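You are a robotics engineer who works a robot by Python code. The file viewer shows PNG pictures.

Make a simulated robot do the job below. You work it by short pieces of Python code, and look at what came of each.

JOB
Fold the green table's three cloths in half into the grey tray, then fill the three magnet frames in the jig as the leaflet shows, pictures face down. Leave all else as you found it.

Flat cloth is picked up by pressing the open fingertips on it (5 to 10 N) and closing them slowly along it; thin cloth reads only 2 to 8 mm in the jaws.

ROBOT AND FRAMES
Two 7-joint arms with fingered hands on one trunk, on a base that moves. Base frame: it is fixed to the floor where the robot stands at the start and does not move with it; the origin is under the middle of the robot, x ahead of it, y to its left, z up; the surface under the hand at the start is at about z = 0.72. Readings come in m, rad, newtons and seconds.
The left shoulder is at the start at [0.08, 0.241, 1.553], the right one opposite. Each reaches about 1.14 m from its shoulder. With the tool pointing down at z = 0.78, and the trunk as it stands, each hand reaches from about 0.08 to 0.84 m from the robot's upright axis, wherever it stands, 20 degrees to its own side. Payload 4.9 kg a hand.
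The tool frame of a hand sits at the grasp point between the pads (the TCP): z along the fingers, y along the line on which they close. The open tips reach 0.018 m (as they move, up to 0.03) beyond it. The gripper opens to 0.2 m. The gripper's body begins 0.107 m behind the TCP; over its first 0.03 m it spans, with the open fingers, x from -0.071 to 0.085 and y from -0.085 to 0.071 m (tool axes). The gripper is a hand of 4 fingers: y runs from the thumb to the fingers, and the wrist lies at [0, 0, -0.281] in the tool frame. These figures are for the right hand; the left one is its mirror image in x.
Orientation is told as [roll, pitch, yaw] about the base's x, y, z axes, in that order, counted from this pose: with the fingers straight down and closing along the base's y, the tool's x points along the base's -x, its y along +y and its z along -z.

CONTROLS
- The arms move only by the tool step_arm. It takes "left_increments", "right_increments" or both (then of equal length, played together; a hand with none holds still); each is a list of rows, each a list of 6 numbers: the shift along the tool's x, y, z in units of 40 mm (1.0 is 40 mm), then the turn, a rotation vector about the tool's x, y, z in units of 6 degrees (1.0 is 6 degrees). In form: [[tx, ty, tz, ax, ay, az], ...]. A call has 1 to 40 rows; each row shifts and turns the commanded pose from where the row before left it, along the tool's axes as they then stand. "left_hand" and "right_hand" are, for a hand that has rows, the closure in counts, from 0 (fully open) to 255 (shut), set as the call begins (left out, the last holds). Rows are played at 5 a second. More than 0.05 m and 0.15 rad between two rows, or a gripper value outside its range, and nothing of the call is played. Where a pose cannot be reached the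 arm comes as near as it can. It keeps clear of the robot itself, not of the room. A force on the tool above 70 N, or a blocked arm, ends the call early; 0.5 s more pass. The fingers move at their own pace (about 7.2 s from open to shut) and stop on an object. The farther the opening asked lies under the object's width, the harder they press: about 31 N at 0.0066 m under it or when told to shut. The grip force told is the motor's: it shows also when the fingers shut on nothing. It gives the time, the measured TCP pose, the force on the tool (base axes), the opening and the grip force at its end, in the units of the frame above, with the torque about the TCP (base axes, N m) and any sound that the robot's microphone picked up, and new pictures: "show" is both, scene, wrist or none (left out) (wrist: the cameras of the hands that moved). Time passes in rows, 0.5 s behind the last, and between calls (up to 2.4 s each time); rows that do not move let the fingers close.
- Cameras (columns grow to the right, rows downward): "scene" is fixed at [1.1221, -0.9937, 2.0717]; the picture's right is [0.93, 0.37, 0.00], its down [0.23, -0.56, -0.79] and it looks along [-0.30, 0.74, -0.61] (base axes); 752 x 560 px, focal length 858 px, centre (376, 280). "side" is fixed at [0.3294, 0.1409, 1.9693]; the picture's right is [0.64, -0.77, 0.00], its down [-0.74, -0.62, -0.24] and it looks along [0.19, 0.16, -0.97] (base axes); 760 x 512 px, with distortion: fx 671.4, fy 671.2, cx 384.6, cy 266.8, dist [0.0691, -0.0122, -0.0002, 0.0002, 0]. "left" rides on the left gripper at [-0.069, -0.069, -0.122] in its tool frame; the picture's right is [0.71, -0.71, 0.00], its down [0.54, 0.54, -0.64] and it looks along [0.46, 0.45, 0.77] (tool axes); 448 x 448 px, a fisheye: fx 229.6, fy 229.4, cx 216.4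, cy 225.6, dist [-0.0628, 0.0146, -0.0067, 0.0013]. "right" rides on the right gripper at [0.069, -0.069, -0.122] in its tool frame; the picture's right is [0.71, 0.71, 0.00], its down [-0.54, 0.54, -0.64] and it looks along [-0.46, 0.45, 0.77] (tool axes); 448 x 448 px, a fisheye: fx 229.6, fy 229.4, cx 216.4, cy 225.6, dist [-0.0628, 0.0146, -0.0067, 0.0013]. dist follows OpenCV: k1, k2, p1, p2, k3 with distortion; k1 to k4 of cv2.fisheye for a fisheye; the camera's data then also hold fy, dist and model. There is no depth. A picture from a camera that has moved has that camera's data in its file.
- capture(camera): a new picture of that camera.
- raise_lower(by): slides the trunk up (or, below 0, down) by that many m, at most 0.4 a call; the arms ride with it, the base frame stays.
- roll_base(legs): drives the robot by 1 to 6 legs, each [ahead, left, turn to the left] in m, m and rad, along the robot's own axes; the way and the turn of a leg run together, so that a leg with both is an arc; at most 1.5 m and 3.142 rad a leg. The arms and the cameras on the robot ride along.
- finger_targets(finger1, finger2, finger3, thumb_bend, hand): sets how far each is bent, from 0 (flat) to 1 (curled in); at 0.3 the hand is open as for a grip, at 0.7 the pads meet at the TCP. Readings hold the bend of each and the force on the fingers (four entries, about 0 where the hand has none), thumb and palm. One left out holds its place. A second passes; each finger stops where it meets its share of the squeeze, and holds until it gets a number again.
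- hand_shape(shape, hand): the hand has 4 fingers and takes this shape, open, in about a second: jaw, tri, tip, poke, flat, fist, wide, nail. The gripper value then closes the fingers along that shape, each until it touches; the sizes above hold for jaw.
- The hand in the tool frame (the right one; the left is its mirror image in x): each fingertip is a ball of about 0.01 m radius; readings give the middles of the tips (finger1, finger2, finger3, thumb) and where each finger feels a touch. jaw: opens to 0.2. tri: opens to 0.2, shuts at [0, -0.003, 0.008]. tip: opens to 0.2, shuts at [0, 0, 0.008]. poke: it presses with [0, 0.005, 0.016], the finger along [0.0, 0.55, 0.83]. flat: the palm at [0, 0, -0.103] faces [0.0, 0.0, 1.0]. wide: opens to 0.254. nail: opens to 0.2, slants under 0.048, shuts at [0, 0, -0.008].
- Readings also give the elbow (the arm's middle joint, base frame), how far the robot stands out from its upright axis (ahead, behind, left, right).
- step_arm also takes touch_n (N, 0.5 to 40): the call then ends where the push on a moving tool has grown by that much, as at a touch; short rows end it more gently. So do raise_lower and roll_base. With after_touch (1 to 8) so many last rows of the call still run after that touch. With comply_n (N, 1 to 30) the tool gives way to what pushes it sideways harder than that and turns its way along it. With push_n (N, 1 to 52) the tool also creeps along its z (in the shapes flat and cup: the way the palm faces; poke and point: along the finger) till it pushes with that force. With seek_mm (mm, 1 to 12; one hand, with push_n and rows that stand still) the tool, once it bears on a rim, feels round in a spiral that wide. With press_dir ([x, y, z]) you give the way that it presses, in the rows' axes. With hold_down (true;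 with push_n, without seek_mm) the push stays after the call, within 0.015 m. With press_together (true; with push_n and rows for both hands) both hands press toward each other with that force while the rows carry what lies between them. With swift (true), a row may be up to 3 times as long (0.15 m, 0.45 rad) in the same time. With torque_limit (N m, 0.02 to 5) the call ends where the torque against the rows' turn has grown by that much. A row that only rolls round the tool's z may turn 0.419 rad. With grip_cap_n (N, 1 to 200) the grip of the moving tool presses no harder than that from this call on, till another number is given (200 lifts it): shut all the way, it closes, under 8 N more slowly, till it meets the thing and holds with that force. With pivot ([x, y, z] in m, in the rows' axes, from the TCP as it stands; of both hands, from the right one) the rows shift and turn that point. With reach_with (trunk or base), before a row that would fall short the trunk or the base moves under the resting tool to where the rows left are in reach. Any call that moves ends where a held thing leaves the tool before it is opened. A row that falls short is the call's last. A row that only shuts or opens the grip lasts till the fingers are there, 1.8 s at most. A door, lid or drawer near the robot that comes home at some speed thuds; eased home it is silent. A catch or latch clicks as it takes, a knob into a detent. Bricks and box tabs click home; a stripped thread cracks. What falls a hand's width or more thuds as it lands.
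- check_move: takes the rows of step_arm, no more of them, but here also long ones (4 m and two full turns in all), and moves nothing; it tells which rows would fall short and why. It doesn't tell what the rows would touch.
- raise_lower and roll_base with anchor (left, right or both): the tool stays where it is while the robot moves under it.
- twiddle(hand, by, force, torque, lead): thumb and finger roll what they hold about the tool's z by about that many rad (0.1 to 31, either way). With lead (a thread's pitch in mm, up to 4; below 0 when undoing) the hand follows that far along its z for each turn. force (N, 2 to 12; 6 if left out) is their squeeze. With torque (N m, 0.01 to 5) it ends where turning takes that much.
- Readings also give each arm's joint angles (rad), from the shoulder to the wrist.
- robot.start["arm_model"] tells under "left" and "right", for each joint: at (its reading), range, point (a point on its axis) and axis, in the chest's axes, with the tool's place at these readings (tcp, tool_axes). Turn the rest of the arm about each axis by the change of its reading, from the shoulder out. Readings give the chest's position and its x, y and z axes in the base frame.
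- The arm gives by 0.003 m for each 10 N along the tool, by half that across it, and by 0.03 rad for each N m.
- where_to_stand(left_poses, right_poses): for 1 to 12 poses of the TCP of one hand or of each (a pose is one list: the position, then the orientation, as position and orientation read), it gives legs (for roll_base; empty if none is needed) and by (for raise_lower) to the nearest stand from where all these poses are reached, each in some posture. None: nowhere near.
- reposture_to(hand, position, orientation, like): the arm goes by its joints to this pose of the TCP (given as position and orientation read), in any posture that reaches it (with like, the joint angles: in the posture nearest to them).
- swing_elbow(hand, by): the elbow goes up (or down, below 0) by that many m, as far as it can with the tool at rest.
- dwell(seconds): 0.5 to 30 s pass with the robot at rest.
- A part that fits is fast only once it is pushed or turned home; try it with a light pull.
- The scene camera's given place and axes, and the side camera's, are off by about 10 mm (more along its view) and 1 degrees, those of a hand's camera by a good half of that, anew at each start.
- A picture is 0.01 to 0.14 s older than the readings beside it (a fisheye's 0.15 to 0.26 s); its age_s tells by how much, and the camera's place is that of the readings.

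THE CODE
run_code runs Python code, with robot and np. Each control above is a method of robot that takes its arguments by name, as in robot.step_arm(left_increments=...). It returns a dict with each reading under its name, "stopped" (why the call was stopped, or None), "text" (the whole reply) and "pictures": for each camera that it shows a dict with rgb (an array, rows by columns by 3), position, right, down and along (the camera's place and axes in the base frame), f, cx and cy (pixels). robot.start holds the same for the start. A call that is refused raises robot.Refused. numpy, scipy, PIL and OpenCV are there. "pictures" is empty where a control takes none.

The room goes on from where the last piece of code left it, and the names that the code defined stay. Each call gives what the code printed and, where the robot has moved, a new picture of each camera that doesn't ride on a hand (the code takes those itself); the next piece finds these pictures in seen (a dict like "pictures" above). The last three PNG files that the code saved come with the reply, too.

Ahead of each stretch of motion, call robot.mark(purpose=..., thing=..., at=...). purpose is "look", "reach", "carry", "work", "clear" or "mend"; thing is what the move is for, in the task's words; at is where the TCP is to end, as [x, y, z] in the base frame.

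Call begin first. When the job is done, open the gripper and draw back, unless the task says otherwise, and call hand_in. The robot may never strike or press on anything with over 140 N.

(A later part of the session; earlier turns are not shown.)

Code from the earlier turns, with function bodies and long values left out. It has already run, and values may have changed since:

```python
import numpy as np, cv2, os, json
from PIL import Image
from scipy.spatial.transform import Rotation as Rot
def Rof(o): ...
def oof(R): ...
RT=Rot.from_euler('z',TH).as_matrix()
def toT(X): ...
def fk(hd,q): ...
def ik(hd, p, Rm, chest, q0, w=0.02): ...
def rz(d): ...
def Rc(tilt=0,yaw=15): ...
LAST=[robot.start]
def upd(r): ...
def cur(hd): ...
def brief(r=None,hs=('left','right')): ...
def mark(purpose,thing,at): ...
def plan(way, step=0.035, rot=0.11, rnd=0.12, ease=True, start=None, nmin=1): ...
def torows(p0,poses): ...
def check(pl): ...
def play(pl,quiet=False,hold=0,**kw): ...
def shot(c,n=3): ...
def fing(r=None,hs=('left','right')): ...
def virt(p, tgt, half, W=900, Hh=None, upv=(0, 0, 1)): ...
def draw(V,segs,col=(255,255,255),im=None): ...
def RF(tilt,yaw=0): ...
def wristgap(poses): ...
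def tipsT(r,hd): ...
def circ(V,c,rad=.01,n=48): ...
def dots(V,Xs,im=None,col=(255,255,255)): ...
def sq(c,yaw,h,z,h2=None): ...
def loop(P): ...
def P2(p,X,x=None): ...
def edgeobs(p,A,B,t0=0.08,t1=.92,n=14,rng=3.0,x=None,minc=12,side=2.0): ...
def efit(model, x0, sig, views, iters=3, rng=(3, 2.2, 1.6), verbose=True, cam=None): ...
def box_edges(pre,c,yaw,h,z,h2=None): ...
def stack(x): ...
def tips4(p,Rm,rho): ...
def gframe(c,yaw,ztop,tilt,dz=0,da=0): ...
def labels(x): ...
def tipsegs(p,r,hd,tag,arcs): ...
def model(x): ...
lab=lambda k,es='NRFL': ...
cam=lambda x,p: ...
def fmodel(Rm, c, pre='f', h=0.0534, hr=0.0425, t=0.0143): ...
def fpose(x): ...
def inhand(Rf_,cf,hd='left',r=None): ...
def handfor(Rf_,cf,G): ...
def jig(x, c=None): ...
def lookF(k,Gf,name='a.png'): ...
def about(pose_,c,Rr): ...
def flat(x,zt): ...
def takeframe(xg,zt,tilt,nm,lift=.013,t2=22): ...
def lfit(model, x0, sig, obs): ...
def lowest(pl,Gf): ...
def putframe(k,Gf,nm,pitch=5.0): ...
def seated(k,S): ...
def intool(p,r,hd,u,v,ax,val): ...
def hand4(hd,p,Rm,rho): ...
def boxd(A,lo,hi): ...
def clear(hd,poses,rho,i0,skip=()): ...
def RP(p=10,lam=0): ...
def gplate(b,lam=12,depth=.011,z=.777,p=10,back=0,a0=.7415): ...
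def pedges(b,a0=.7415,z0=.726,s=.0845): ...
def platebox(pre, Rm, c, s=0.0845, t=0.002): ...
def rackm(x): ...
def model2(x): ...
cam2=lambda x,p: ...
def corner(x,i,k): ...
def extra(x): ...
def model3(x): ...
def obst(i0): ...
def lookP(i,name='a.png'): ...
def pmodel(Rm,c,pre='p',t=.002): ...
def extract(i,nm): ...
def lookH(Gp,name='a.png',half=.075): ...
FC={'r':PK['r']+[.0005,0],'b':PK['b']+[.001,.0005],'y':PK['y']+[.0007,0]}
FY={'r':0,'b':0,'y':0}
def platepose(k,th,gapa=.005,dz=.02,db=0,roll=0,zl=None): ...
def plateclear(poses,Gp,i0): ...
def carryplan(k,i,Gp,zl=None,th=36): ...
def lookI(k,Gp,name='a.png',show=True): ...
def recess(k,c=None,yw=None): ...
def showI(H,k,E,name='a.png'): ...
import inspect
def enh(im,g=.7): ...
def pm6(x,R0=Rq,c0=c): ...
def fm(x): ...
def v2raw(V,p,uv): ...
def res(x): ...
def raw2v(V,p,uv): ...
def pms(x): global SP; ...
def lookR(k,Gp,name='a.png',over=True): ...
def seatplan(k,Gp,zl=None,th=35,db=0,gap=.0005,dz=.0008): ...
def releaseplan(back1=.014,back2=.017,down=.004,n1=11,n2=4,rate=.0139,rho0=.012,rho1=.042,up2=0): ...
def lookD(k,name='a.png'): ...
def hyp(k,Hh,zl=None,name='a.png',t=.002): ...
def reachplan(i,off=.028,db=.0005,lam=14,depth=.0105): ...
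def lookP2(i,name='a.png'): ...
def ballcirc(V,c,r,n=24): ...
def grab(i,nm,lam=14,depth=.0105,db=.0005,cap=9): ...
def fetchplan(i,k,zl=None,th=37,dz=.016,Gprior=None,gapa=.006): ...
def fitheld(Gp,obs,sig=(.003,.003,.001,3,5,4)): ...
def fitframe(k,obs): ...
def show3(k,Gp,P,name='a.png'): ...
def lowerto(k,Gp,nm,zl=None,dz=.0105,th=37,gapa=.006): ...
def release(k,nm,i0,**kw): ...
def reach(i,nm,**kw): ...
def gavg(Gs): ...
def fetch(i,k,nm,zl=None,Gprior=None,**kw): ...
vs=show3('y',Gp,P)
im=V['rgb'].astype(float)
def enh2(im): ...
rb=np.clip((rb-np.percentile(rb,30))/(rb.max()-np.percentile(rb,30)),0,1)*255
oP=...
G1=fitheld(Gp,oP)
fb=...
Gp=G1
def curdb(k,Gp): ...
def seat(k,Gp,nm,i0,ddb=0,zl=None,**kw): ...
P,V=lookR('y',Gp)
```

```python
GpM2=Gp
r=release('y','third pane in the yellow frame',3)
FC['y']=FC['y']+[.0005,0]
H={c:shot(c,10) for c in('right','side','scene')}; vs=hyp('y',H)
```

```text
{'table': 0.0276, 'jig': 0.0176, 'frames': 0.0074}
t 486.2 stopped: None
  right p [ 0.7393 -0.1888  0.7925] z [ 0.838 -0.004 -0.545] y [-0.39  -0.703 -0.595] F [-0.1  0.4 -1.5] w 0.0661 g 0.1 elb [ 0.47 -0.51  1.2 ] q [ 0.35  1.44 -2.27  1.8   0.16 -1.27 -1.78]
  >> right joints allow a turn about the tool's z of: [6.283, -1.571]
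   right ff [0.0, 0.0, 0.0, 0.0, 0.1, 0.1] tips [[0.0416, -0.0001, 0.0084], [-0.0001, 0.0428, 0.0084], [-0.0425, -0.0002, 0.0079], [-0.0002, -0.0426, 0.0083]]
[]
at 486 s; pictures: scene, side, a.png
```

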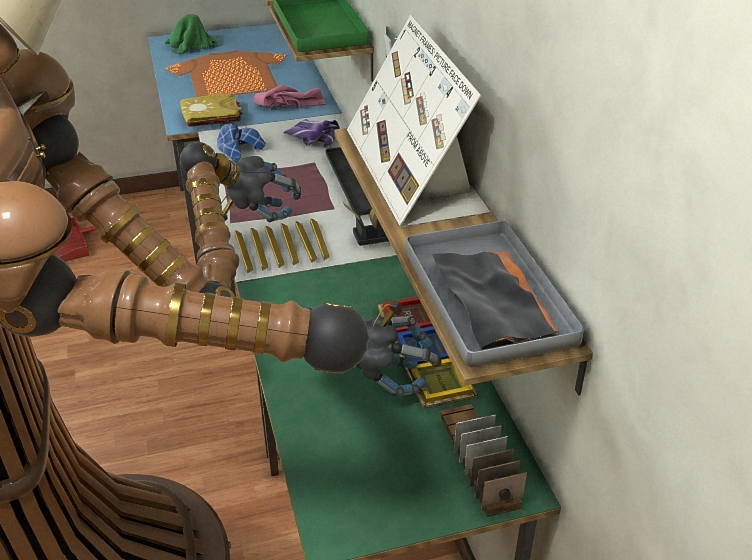

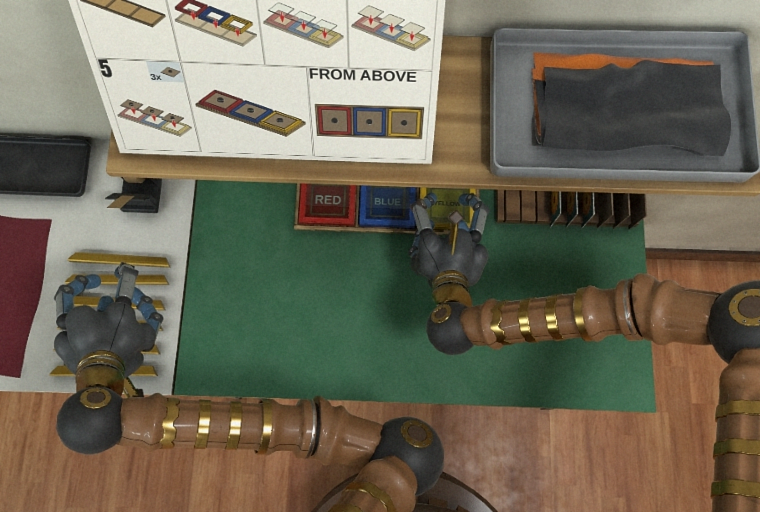

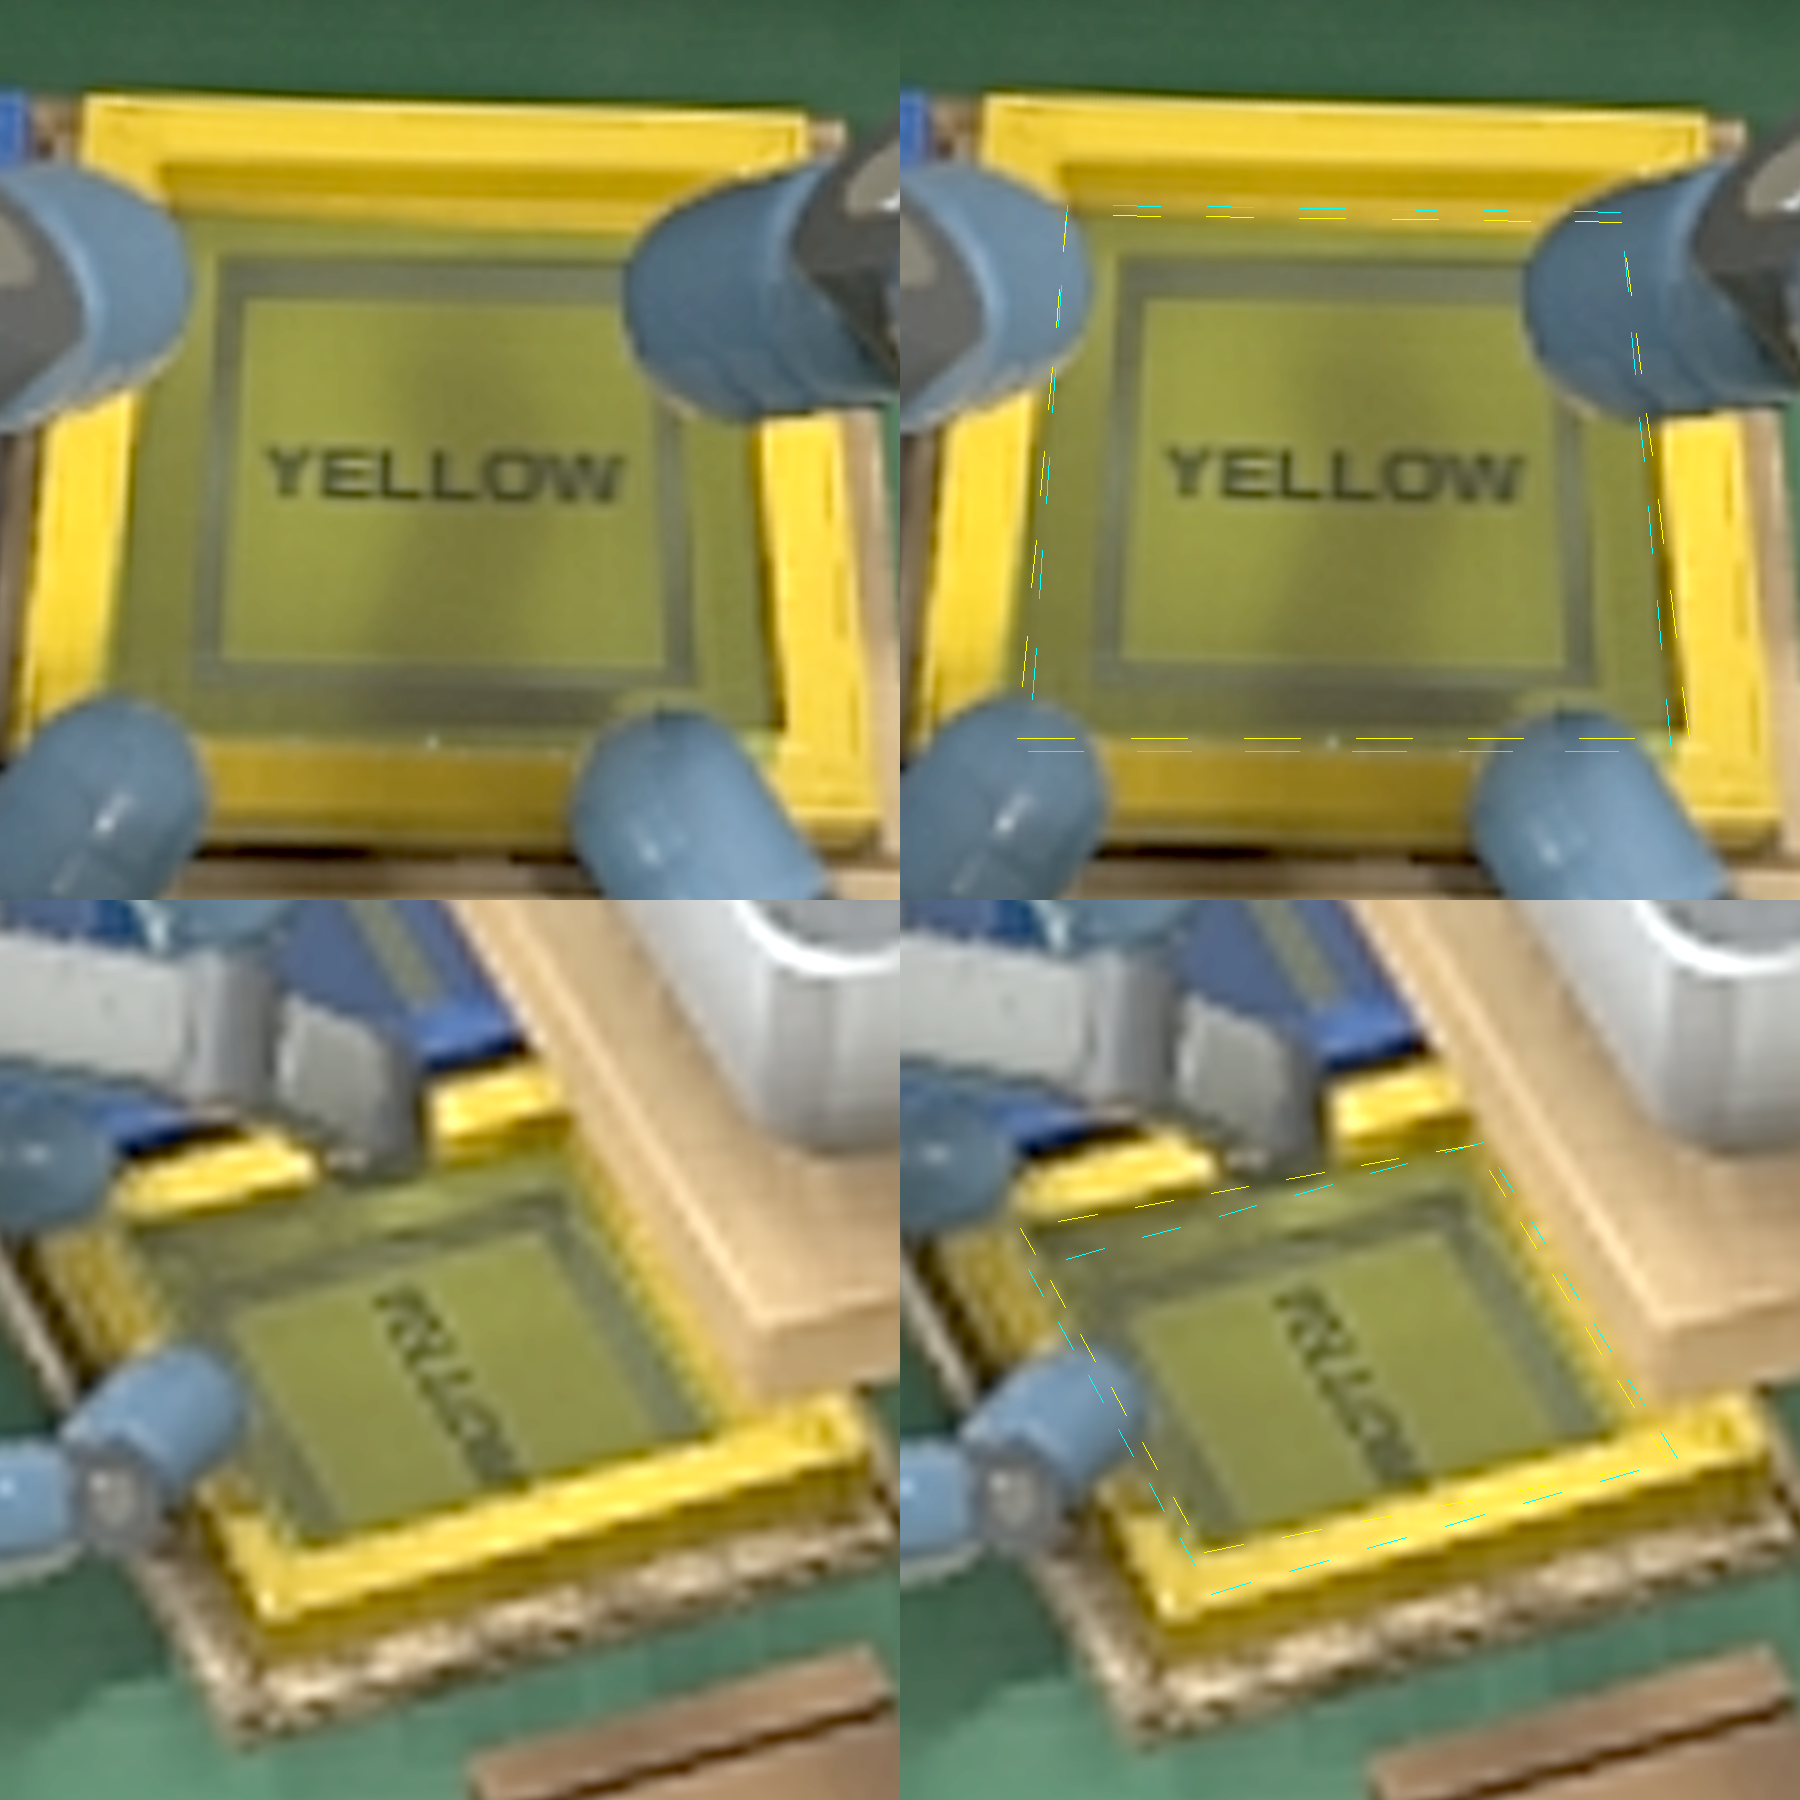

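```python
def Rpitch(th):
    # right hand, axis pitched th below the horizontal along +a, fingers diagonal, camera on top
    z=np.array([np.cos(np.radians(th)),0,-np.sin(np.radians(th))]); lat=np.array([0,-1.,0]); n=np.array([np.sin(np.radians(th)),0,np.cos(np.radians(th))])
    return np.stack([(lat+n)/2**.5,(lat-n)/2**.5,z],1)
print(Rpitch(33).round(3),cur('right')[1].round(3))
def lowtips(L,th,rho=.042): Rm=Rpitch(th); return np.array(L)-Rm@np.array([-rho/2,rho/2,.008]),Rm
k='y'; zc=.7403+.0095
w=[lowtips([.744,FC[k][1],.763],44),lowtips([.752,FC[k][1],zc+.004],50)]
pl=plan({'right':w},step=.006,rot=.07); print(len(pl['right'][0]),clear('right',pl['right'][1],.042,3),wristgap(pl['right'][1]).min()); check(pl)
A=hand4('right',*lowtips([.752,FC[k][1],zc],50),.042); o=np.argsort(A[:,2]-A[:,3])[:10]; print(np.c_[A[o,:2],A[o,2]-A[o,3]].round(4))
```

```text
[[ 0.385 -0.385  0.839]
 [-0.707 -0.707  0.   ]
 [ 0.593 -0.593 -0.545]] [[ 0.381 -0.39   0.838]
 [-0.711 -0.703 -0.004]
 [ 0.591 -0.595 -0.545]]
8 {'table': 0.0223, 'jig': 0.0123, 'frames': 0.0021} 0.093
CHECK 8 every row is in reach
right fingertips at the last pose, as now bent (base frame): [[0.768, 0.31, 0.792], [0.732, 0.282, 0.754], [0.696, 0.329, 0.754], [0.732, 0.357, 0.792]]
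[[ 0.752  -0.1653  0.7393]
 [ 0.752  -0.2247  0.7393]
 [ 0.7473 -0.1626  0.7408]
 [ 0.7427 -0.16    0.7422]
 [ 0.747  -0.2265  0.7425]
 [ 0.738  -0.1574  0.7437]
 [ 0.7287 -0.1521  0.7451]
 [ 0.7333 -0.1548  0.7452]
 [ 0.7419 -0.2282  0.7458]
 [ 0.7287 -0.1521  0.7466]]
at 486 s; pictures: scene, side
```

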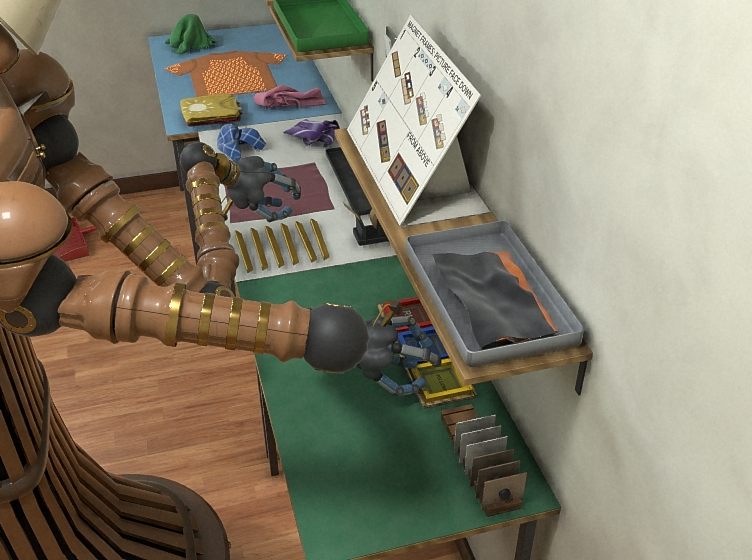

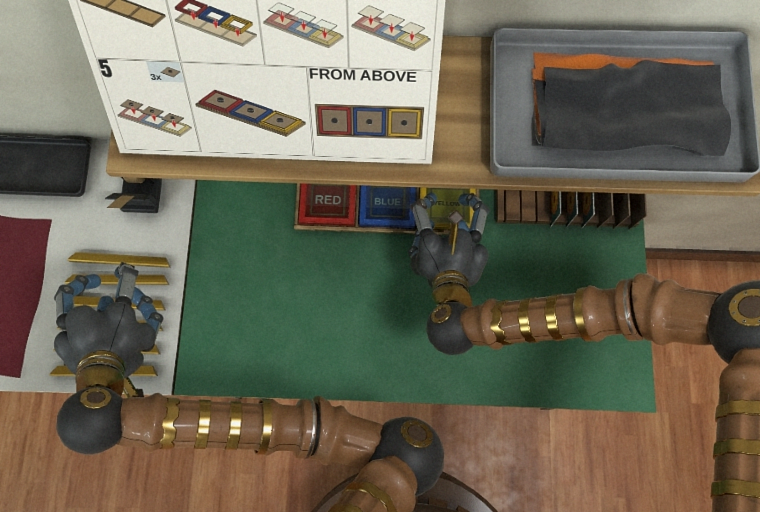

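```python
def nudge(k,nm,ztop=.7403,slide=(.007,0),a=None,th=56,rho=.042,tn=5):
    a=a or FC[k][0]-.032; zc=ztop+.0095
    w=[lowtips([a-.008,FC[k][1],zc+.014],th-9,rho),lowtips([a,FC[k][1],zc+.004],th,rho)]
    pl=plan({'right':w},step=.006,rot=.075); print(len(pl['right'][0]),clear('right',pl['right'][1],rho,9),wristgap(pl['right'][1]).min())
    mark('mend',nm,w[-1][0]); r=play(pl)
    p0,R0=cur('right'); poses=[(p0+[0,0,-.001*j],R0) for j in range(1,9)]; p1=poses[-1][0]
    poses+=[(p1+np.array([slide[0]*s,slide[1]*s,-.0005*s]),R0) for s in(.15,.35,.55,.75,.9,1)]
    rows=torows((p0,R0),poses)
    r=upd(robot.step_arm(right_increments=rows,touch_n=tn,after_touch=6)); brief(r,['right']); fing(hs=['right']); print(tipsT(r,'right')[1:3].round(4)); print(r['text'][:300]); return r
r=nudge('y','third pane resting on the yellow frame\'s shoulder')
H={c:shot(c,10) for c in('right','side','scene')}; vs=hyp('y',H)
```

```text
9 {'table': 0.0223, 'jig': 0.0123, 'frames': 0.0021} 0.065
t 488.3 stopped: None
  right p [ 0.7733 -0.1949  0.7778] z [ 0.561 -0.    -0.828] y [-0.587 -0.705 -0.398] F [-0.8  1.5  1.2] w 0.0661 g 0.0 elb [ 0.48 -0.51  1.26] q [ 0.33  1.56 -2.2   1.62  0.77 -0.92 -2.16]
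  >> right joints allow a turn about the tool's z of: [6.283, -1.047]
t 491.6 stopped: None
  right p [ 0.7801 -0.1947  0.7763] z [ 0.558  0.002 -0.83 ] y [-0.585 -0.708 -0.396] F [-0.8 -0.2  4.6] w 0.065 g 0.1 elb [ 0.48 -0.5   1.25] q [ 0.32  1.56 -2.2   1.59  0.79 -0.9  -2.19]
  >> right joints allow a turn about the tool's z of: [6.283, -1.047]
  >> a touch in row 6; it went on from row 9
   right ff [0.0, 2.6, 1.3, 0.1, 0.0, 0.1] tips [[0.0416, -0.0001, 0.0084], [-0.0003, 0.043, 0.0072], [-0.0418, 0.0004, 0.0084], [-0.0002, -0.0426, 0.0083]]
[[ 0.7588 -0.2249  0.7532]
 [ 0.76   -0.1654  0.7527]]
time_s: 491.6
left_position: [0.221, 0.6139, 0.9197]
left_orientation: [0.7, 0.571, -1.134]
left_wrist_force: [1.8, 1.4, 1.5]
left_ft_torque: [-0.29, 0.45, 0.28]
left_width: 0.0396
left_grip_force: 0.0
left_shape: jaw
left_bend: [0.62, 0.62, 0.62, 0.62]
left_finger forces: [0.0, 0.0, 0.1, 0.1, 0.1,
at 492 s; pictures: scene, side, a.png
```

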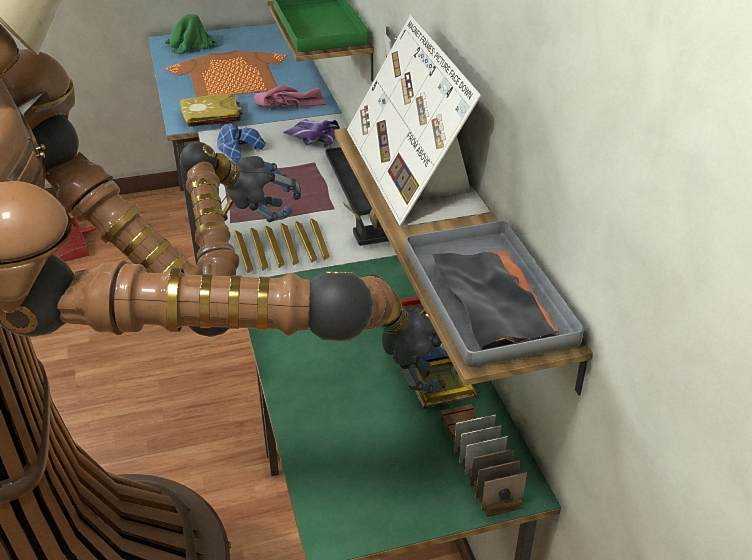

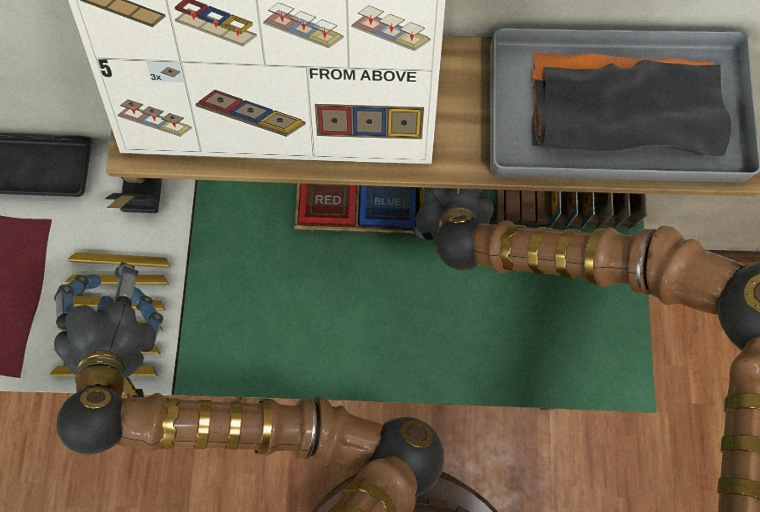

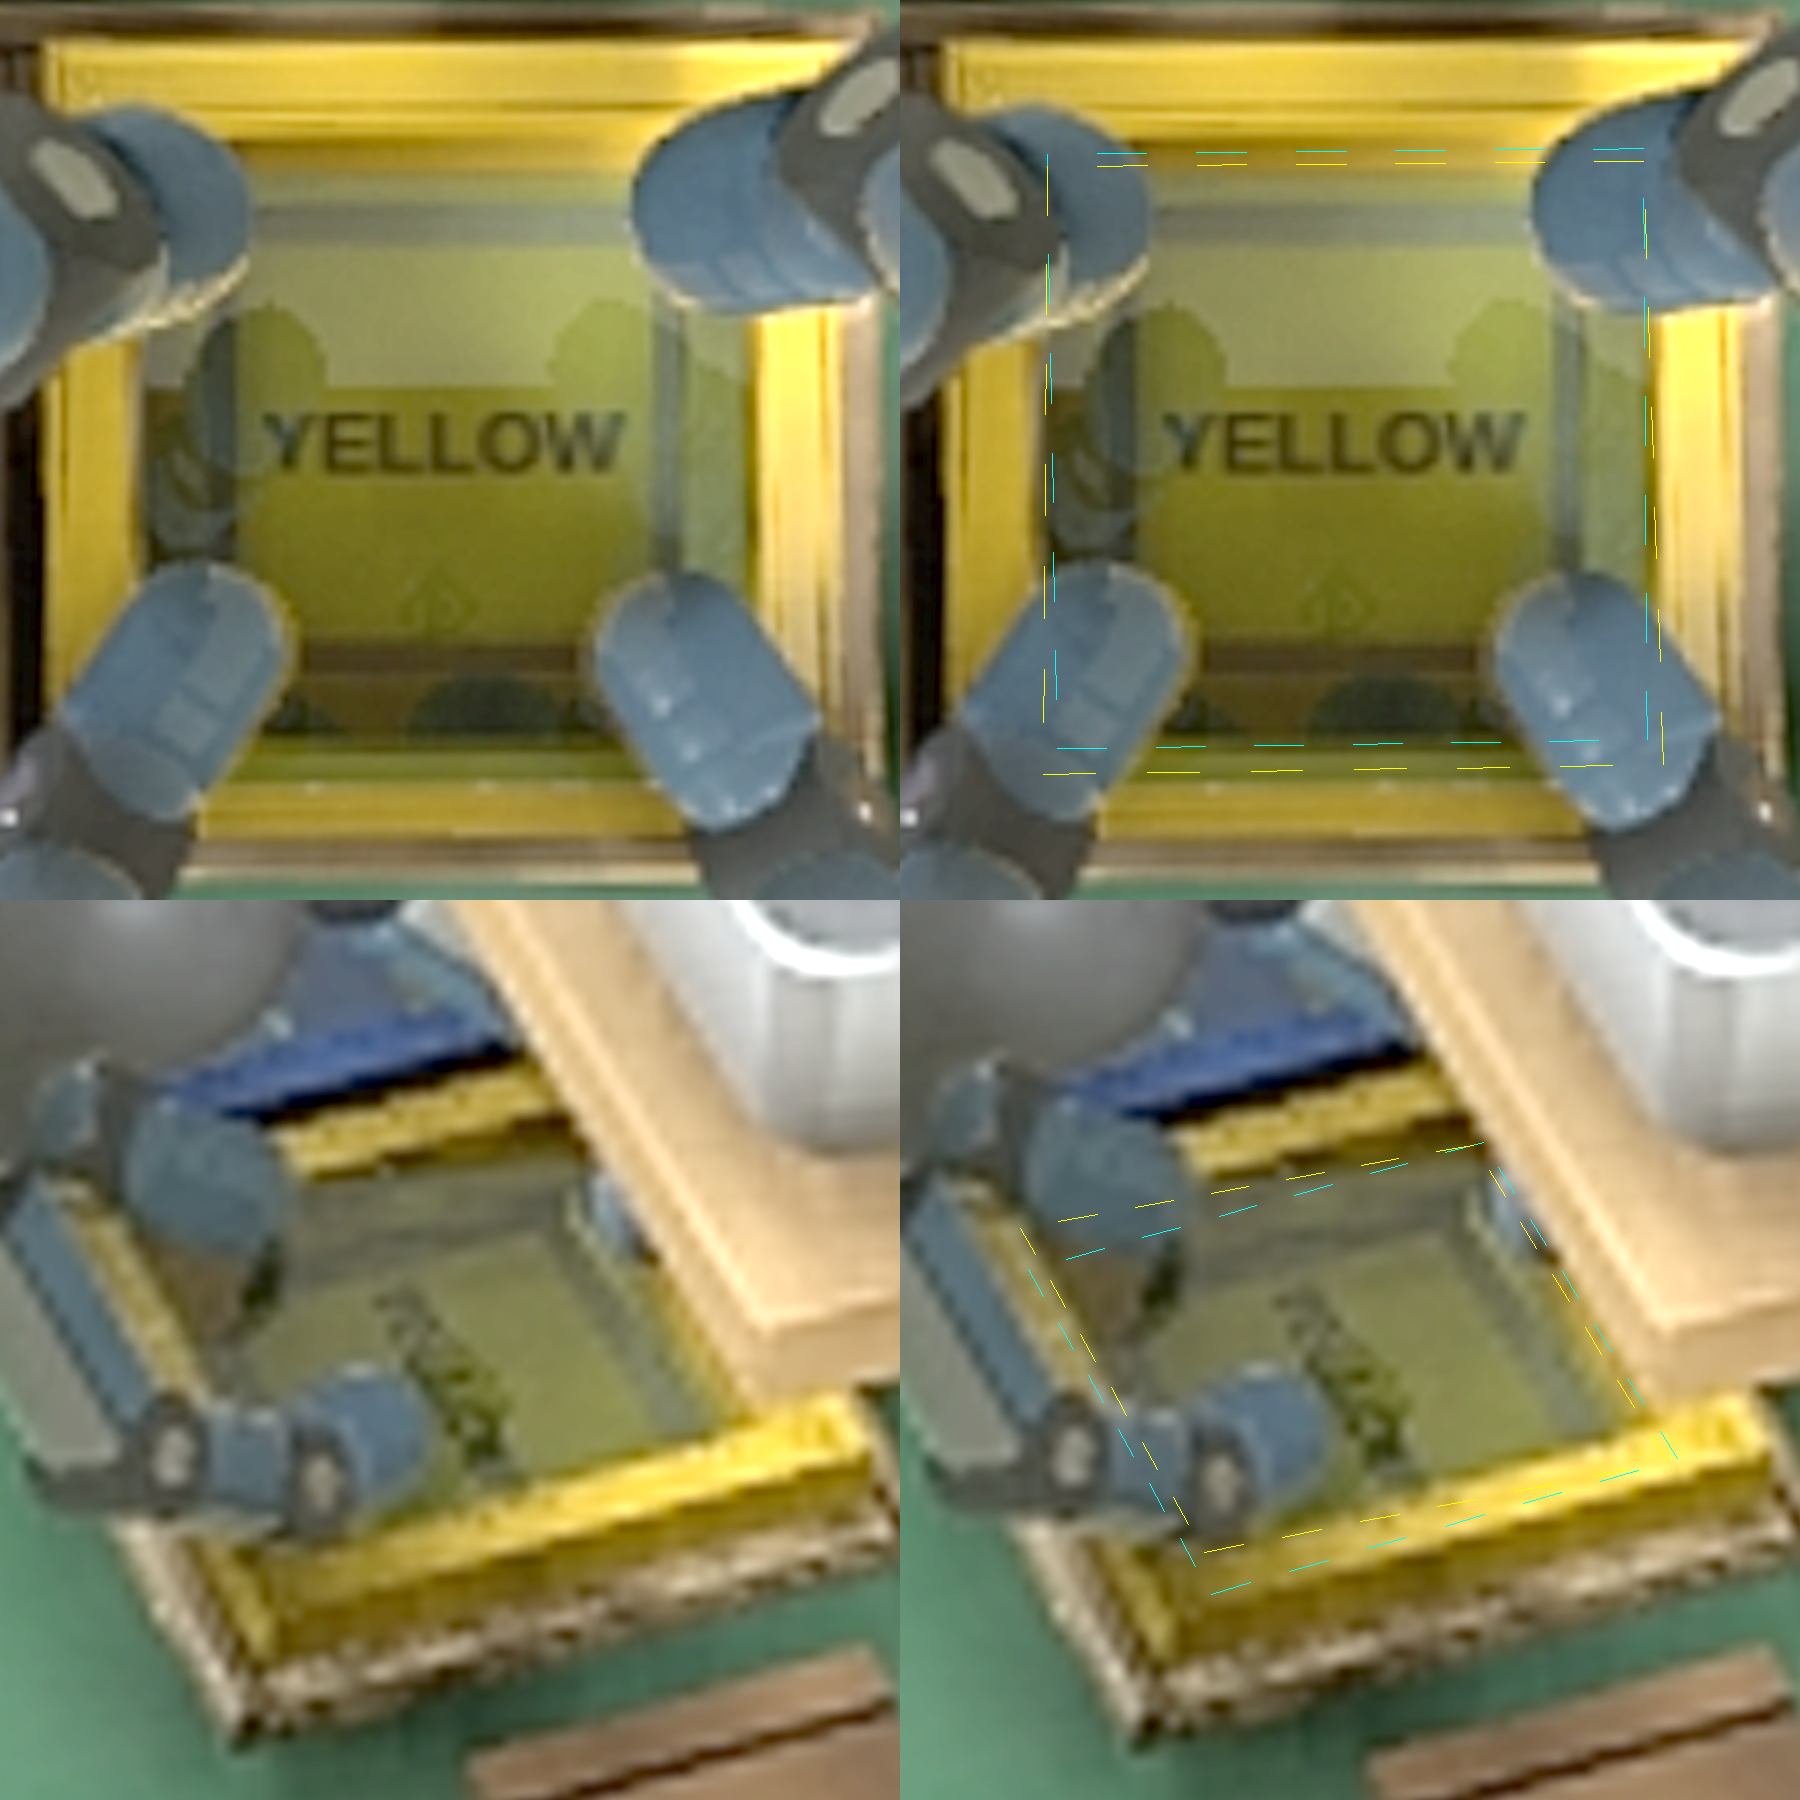

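```python
r=LAST[0]; print('\n'.join(l for l in r['text'].split('\n') if l.startswith('right')))
print([k_ for k_ in r if 'touch' in k_])
```

```text
right_position: [0.7362, 0.3233, 0.7763]
right_orientation: [-0.445, 0.405, 2.923]
right_wrist_force: [-0.5, -0.6, 4.6]
right_ft_torque: [-0.52, -0.06, -0.02]
right_width: 0.065
right_grip_force: 0.1
right_shape: jaw
right_bend: [0.57, 0.57, 0.57, 0.57]
right_finger forces: [0.0, 2.6, 1.3, 0.1, 0.0, 0.1]
right_fingertips: [[0.0416, -0.0001, 0.0084], [-0.0003, 0.043, 0.0072], [-0.0418, 0.0004, 0.0084], [-0.0002, -0.0426, 0.0083]]
right_touch: [-, [-0.0062, 0.0502, 0.0141], [-0.0463, 0.0064, 0.0177], -]
right_joint angles: [0.325, 1.557, -2.197, 1.59, 0.789, -0.904, -2.187]
right_elbow: [0.689, -0.102, 1.255]
right joints allow a turn about the tool's z of: [6.283, -1.047]
['right_touch', 'a touch in row 6; it went on from row 9']
at 492 s; pictures: none, as the robot has not moved
```

```python
k='y'; p0,R0=cur('right'); L0=tipsT(LAST[0],'right')[1:3].mean(0); print(L0)
f=lambda a,z:(p0+np.array([a,L0[1],z])-L0,R0)
way=[f(.7575,.7585),f(.745,.7600),f(.731,.7585),f(.727,.7540),f(.730,.7522),f(.737,.7518),f(.743,.7515)]
pl=plan({'right':way},step=[.003,.007,.007,.003,.002,.0016,.0016],rnd=.05); print(len(pl['right'][0]))
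mark('mend','third pane resting on the yellow frame\'s shoulder',way[-1][0]); r=play(pl,touch_n=14); fing(hs=['right']); print(r['right_touch'], tipsT(r,'right')[1:3].round(4))
H={c:shot(c,10) for c in('right','side','scene')}; vs=hyp('y',H)
```

```text
[ 0.8056 -0.209   0.7653]
39
t 494.8 stopped: stopped in row 11 (right hand): the arm was blocked (forearm on something outside); the commanded pose is now the measured one
  right p [ 0.7783 -0.18    0.7721] z [ 0.4    0.39  -0.829] y [ 0.673 -0.739 -0.023] F [2.1 0.5 6.7] w 0.0641 g 0.0 elb [ 0.48 -0.46  1.2 ] q [ 0.23  1.41 -1.95  1.34  1.05 -1.23 -1.65]
  >> right joints allow a turn about the tool's z of: [5.411, -1.396]
  >> the right forearm leant on something, up to 73 N
  >> hardest press of base, trunk or arm so far: 70 N
  >> stops so far: 1
  >> stopped in row 11 (right hand): the arm was blocked (forearm on something outside); the commanded pose is now the measured one
   right ff [0.0, 6.8, 0.1, 0.1, 0.0, 0.0] tips [[0.0416, -0.0001, 0.0084], [0.0014, 0.036, 0.0056], [-0.0418, 0.0004, 0.0084], [-0.0002, -0.0426, 0.0083]]
[None, [-0.0047, 0.0428, 0.0129], None, None] [[ 0.8056 -0.2036  0.7674]
 [ 0.7559 -0.2     0.7418]]
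at 495 s; hardest press of base, trunk or arm so far: 70 N; pictures: scene, side, a.png
```

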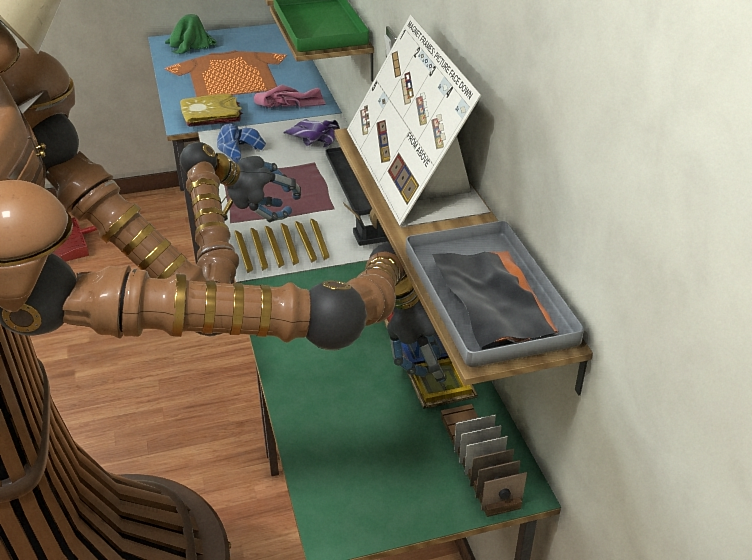

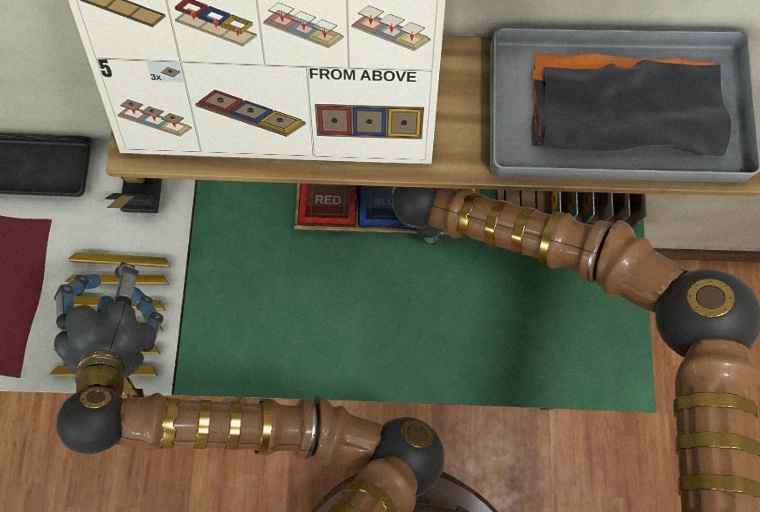

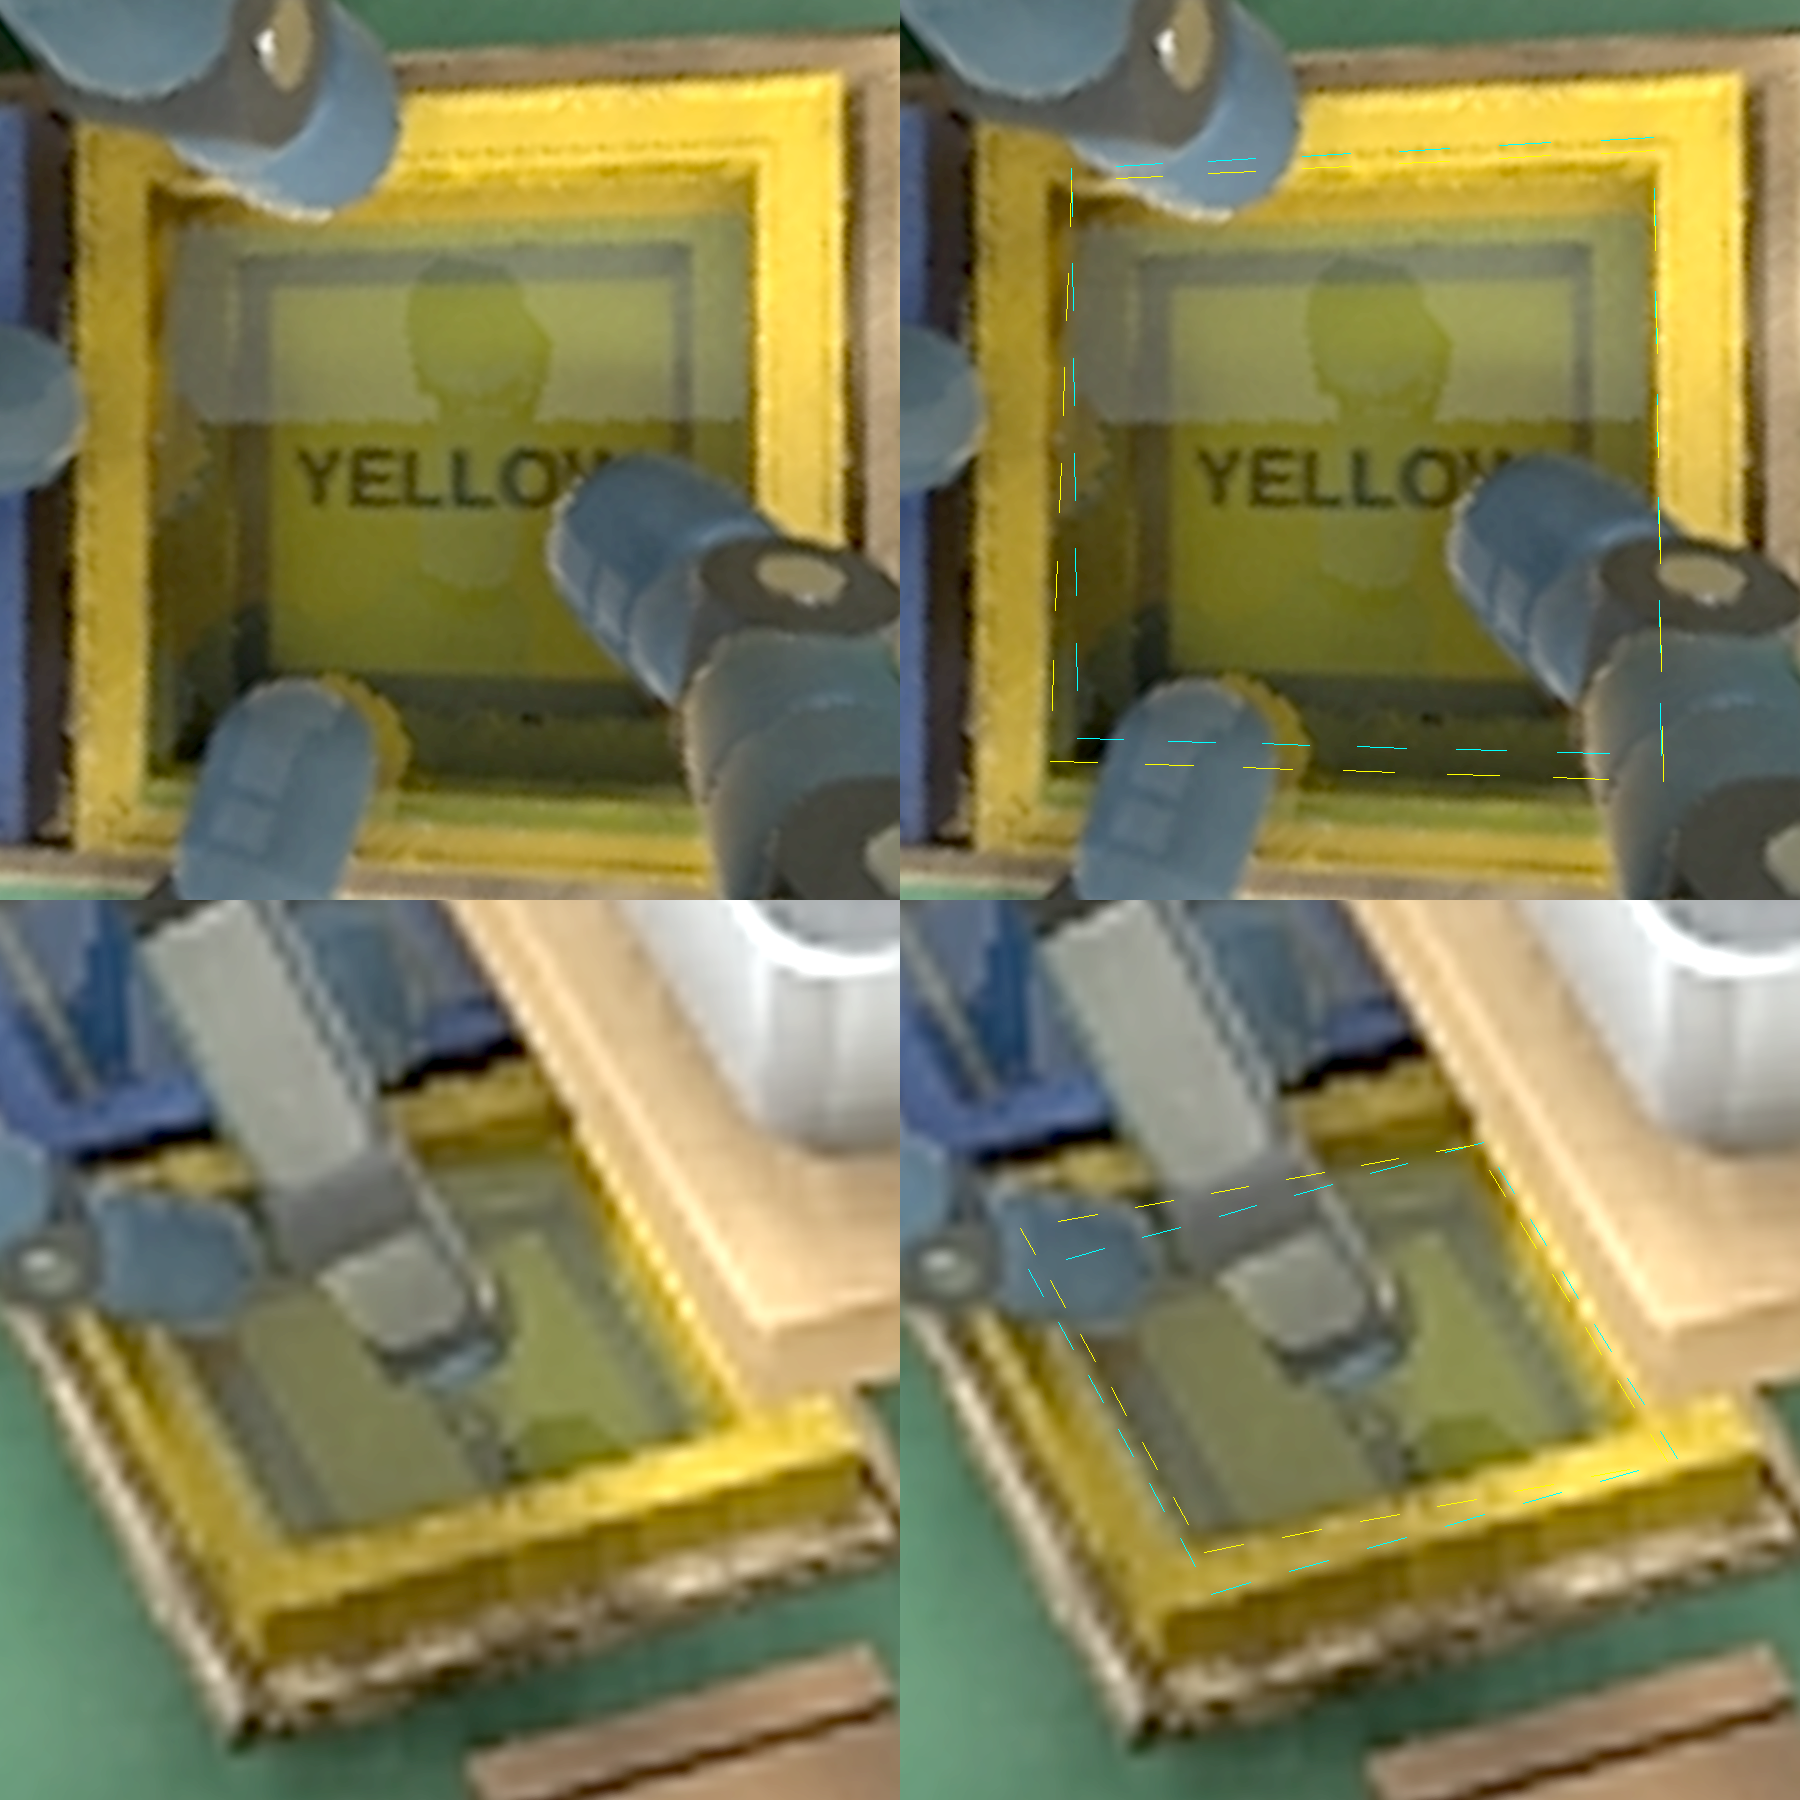

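```python
import types
mine={'p0','R0','L0','f','k','w','way','pl','r','g','n','x','x2','x3','xm','xf','M','E','F','EF','P','V','V2','VR','VS','VD','VW','VR2','H','G','G1','Gn','Gp','R1','c1','R2','c2','Rq','c','p','Rm','A','o','d','s','T_','P_','im','ims','rb','vs','fb','hp','raw','res','pts','CN','cal','V_','c_','u','zc','rho','rhos','uP','uF','xx','j','p_','R_','oP','oP2','obsP','obsF','fm','pms','e','q'}
def gl(code):
    import dis
    s={i.argval for i in dis.get_instructions(code) if i.opname in('LOAD_GLOBAL','LOAD_NAME')}
    for c__ in code.co_consts:
        if isinstance(c__,types.CodeType): s|=gl(c__)
    return s
for n_,v_ in list(globals().items()):
    if isinstance(v_,types.FunctionType) and v_.__globals__ is globals():
        u_=gl(v_.__code__)&mine
        if u_: print(n_,u_)
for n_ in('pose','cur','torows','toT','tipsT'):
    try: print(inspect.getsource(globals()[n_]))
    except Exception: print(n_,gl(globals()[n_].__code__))
```

```text
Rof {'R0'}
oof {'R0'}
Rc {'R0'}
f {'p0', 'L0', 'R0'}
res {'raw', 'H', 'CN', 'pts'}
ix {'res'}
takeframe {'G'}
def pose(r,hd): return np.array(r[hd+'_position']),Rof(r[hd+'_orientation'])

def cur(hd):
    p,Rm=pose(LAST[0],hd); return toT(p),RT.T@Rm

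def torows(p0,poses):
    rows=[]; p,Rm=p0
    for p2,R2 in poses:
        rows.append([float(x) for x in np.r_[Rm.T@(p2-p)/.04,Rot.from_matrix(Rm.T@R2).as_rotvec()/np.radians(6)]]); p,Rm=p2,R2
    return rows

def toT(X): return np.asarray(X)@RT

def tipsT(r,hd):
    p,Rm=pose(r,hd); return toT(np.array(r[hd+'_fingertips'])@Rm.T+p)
at 495 s; hardest press of base, trunk or arm so far: 70 N; pictures: none, as the robot has not moved
```

```python
R0=np.diag([-1.,1,-1])
def _priv(fn):
    gd=dict(fn.__globals__); gd['R0']=np.diag([-1.,1,-1]); g2=types.FunctionType(fn.__code__,gd,fn.__name__,fn.__defaults__,fn.__closure__); return g2
Rof,oof,Rc=_priv(Rof),_priv(oof),_priv(Rc)
print(Rof([-0.445,0.405,2.923]).round(3)); print((RT.T@Rof([-0.445,0.405,2.923])).round(3),Rpitch(56).round(3))
r=LAST[0]; brief(r,['right']); pp,RR=cur('right'); print(tipsT(r,'right').round(4)); print('wrist',pp+RR@[0,0,-.281],'gap',wristgap([(pp,RR)]),'elbow',toT(np.array(r['right_elbow'])))
print(np.degrees(Rot.from_matrix(RR@Rpitch(56).T).as_rotvec()))
S={c_:shot(c_,8) for c_ in('side','scene')}
print(H.keys())
Image.fromarray(np.hstack([cv2.resize(S['scene']['rgb'][0:460,250:620],None,fx=2.2,fy=2.2,interpolation=cv2.INTER_CUBIC),cv2.resize(S['side']['rgb'][0:460,330:760],None,fx=2.2,fy=2.2,interpolation=cv2.INTER_CUBIC)])).save('a.png')
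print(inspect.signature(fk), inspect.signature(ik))
```

```text
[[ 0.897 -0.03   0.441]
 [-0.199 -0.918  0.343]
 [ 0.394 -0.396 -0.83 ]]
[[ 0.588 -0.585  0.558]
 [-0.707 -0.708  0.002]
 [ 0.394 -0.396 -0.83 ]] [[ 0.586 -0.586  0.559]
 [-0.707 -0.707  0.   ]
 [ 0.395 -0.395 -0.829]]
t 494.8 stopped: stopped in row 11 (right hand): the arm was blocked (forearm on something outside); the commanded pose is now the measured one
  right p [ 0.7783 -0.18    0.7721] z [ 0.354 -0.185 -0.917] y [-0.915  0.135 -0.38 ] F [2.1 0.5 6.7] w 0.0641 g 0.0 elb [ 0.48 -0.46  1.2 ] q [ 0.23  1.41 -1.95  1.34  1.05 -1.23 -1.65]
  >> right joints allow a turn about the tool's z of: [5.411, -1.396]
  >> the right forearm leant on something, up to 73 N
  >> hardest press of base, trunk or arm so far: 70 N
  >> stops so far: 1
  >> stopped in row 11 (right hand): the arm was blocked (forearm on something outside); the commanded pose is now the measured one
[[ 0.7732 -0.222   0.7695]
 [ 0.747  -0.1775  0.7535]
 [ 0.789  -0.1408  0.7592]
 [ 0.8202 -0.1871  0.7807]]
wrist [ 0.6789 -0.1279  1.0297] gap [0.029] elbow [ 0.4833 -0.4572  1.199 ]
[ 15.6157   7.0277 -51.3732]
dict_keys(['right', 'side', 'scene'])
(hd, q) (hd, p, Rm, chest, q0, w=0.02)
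at 495 s; hardest press of base, trunk or arm so far: 70 N; pictures: a.png
```

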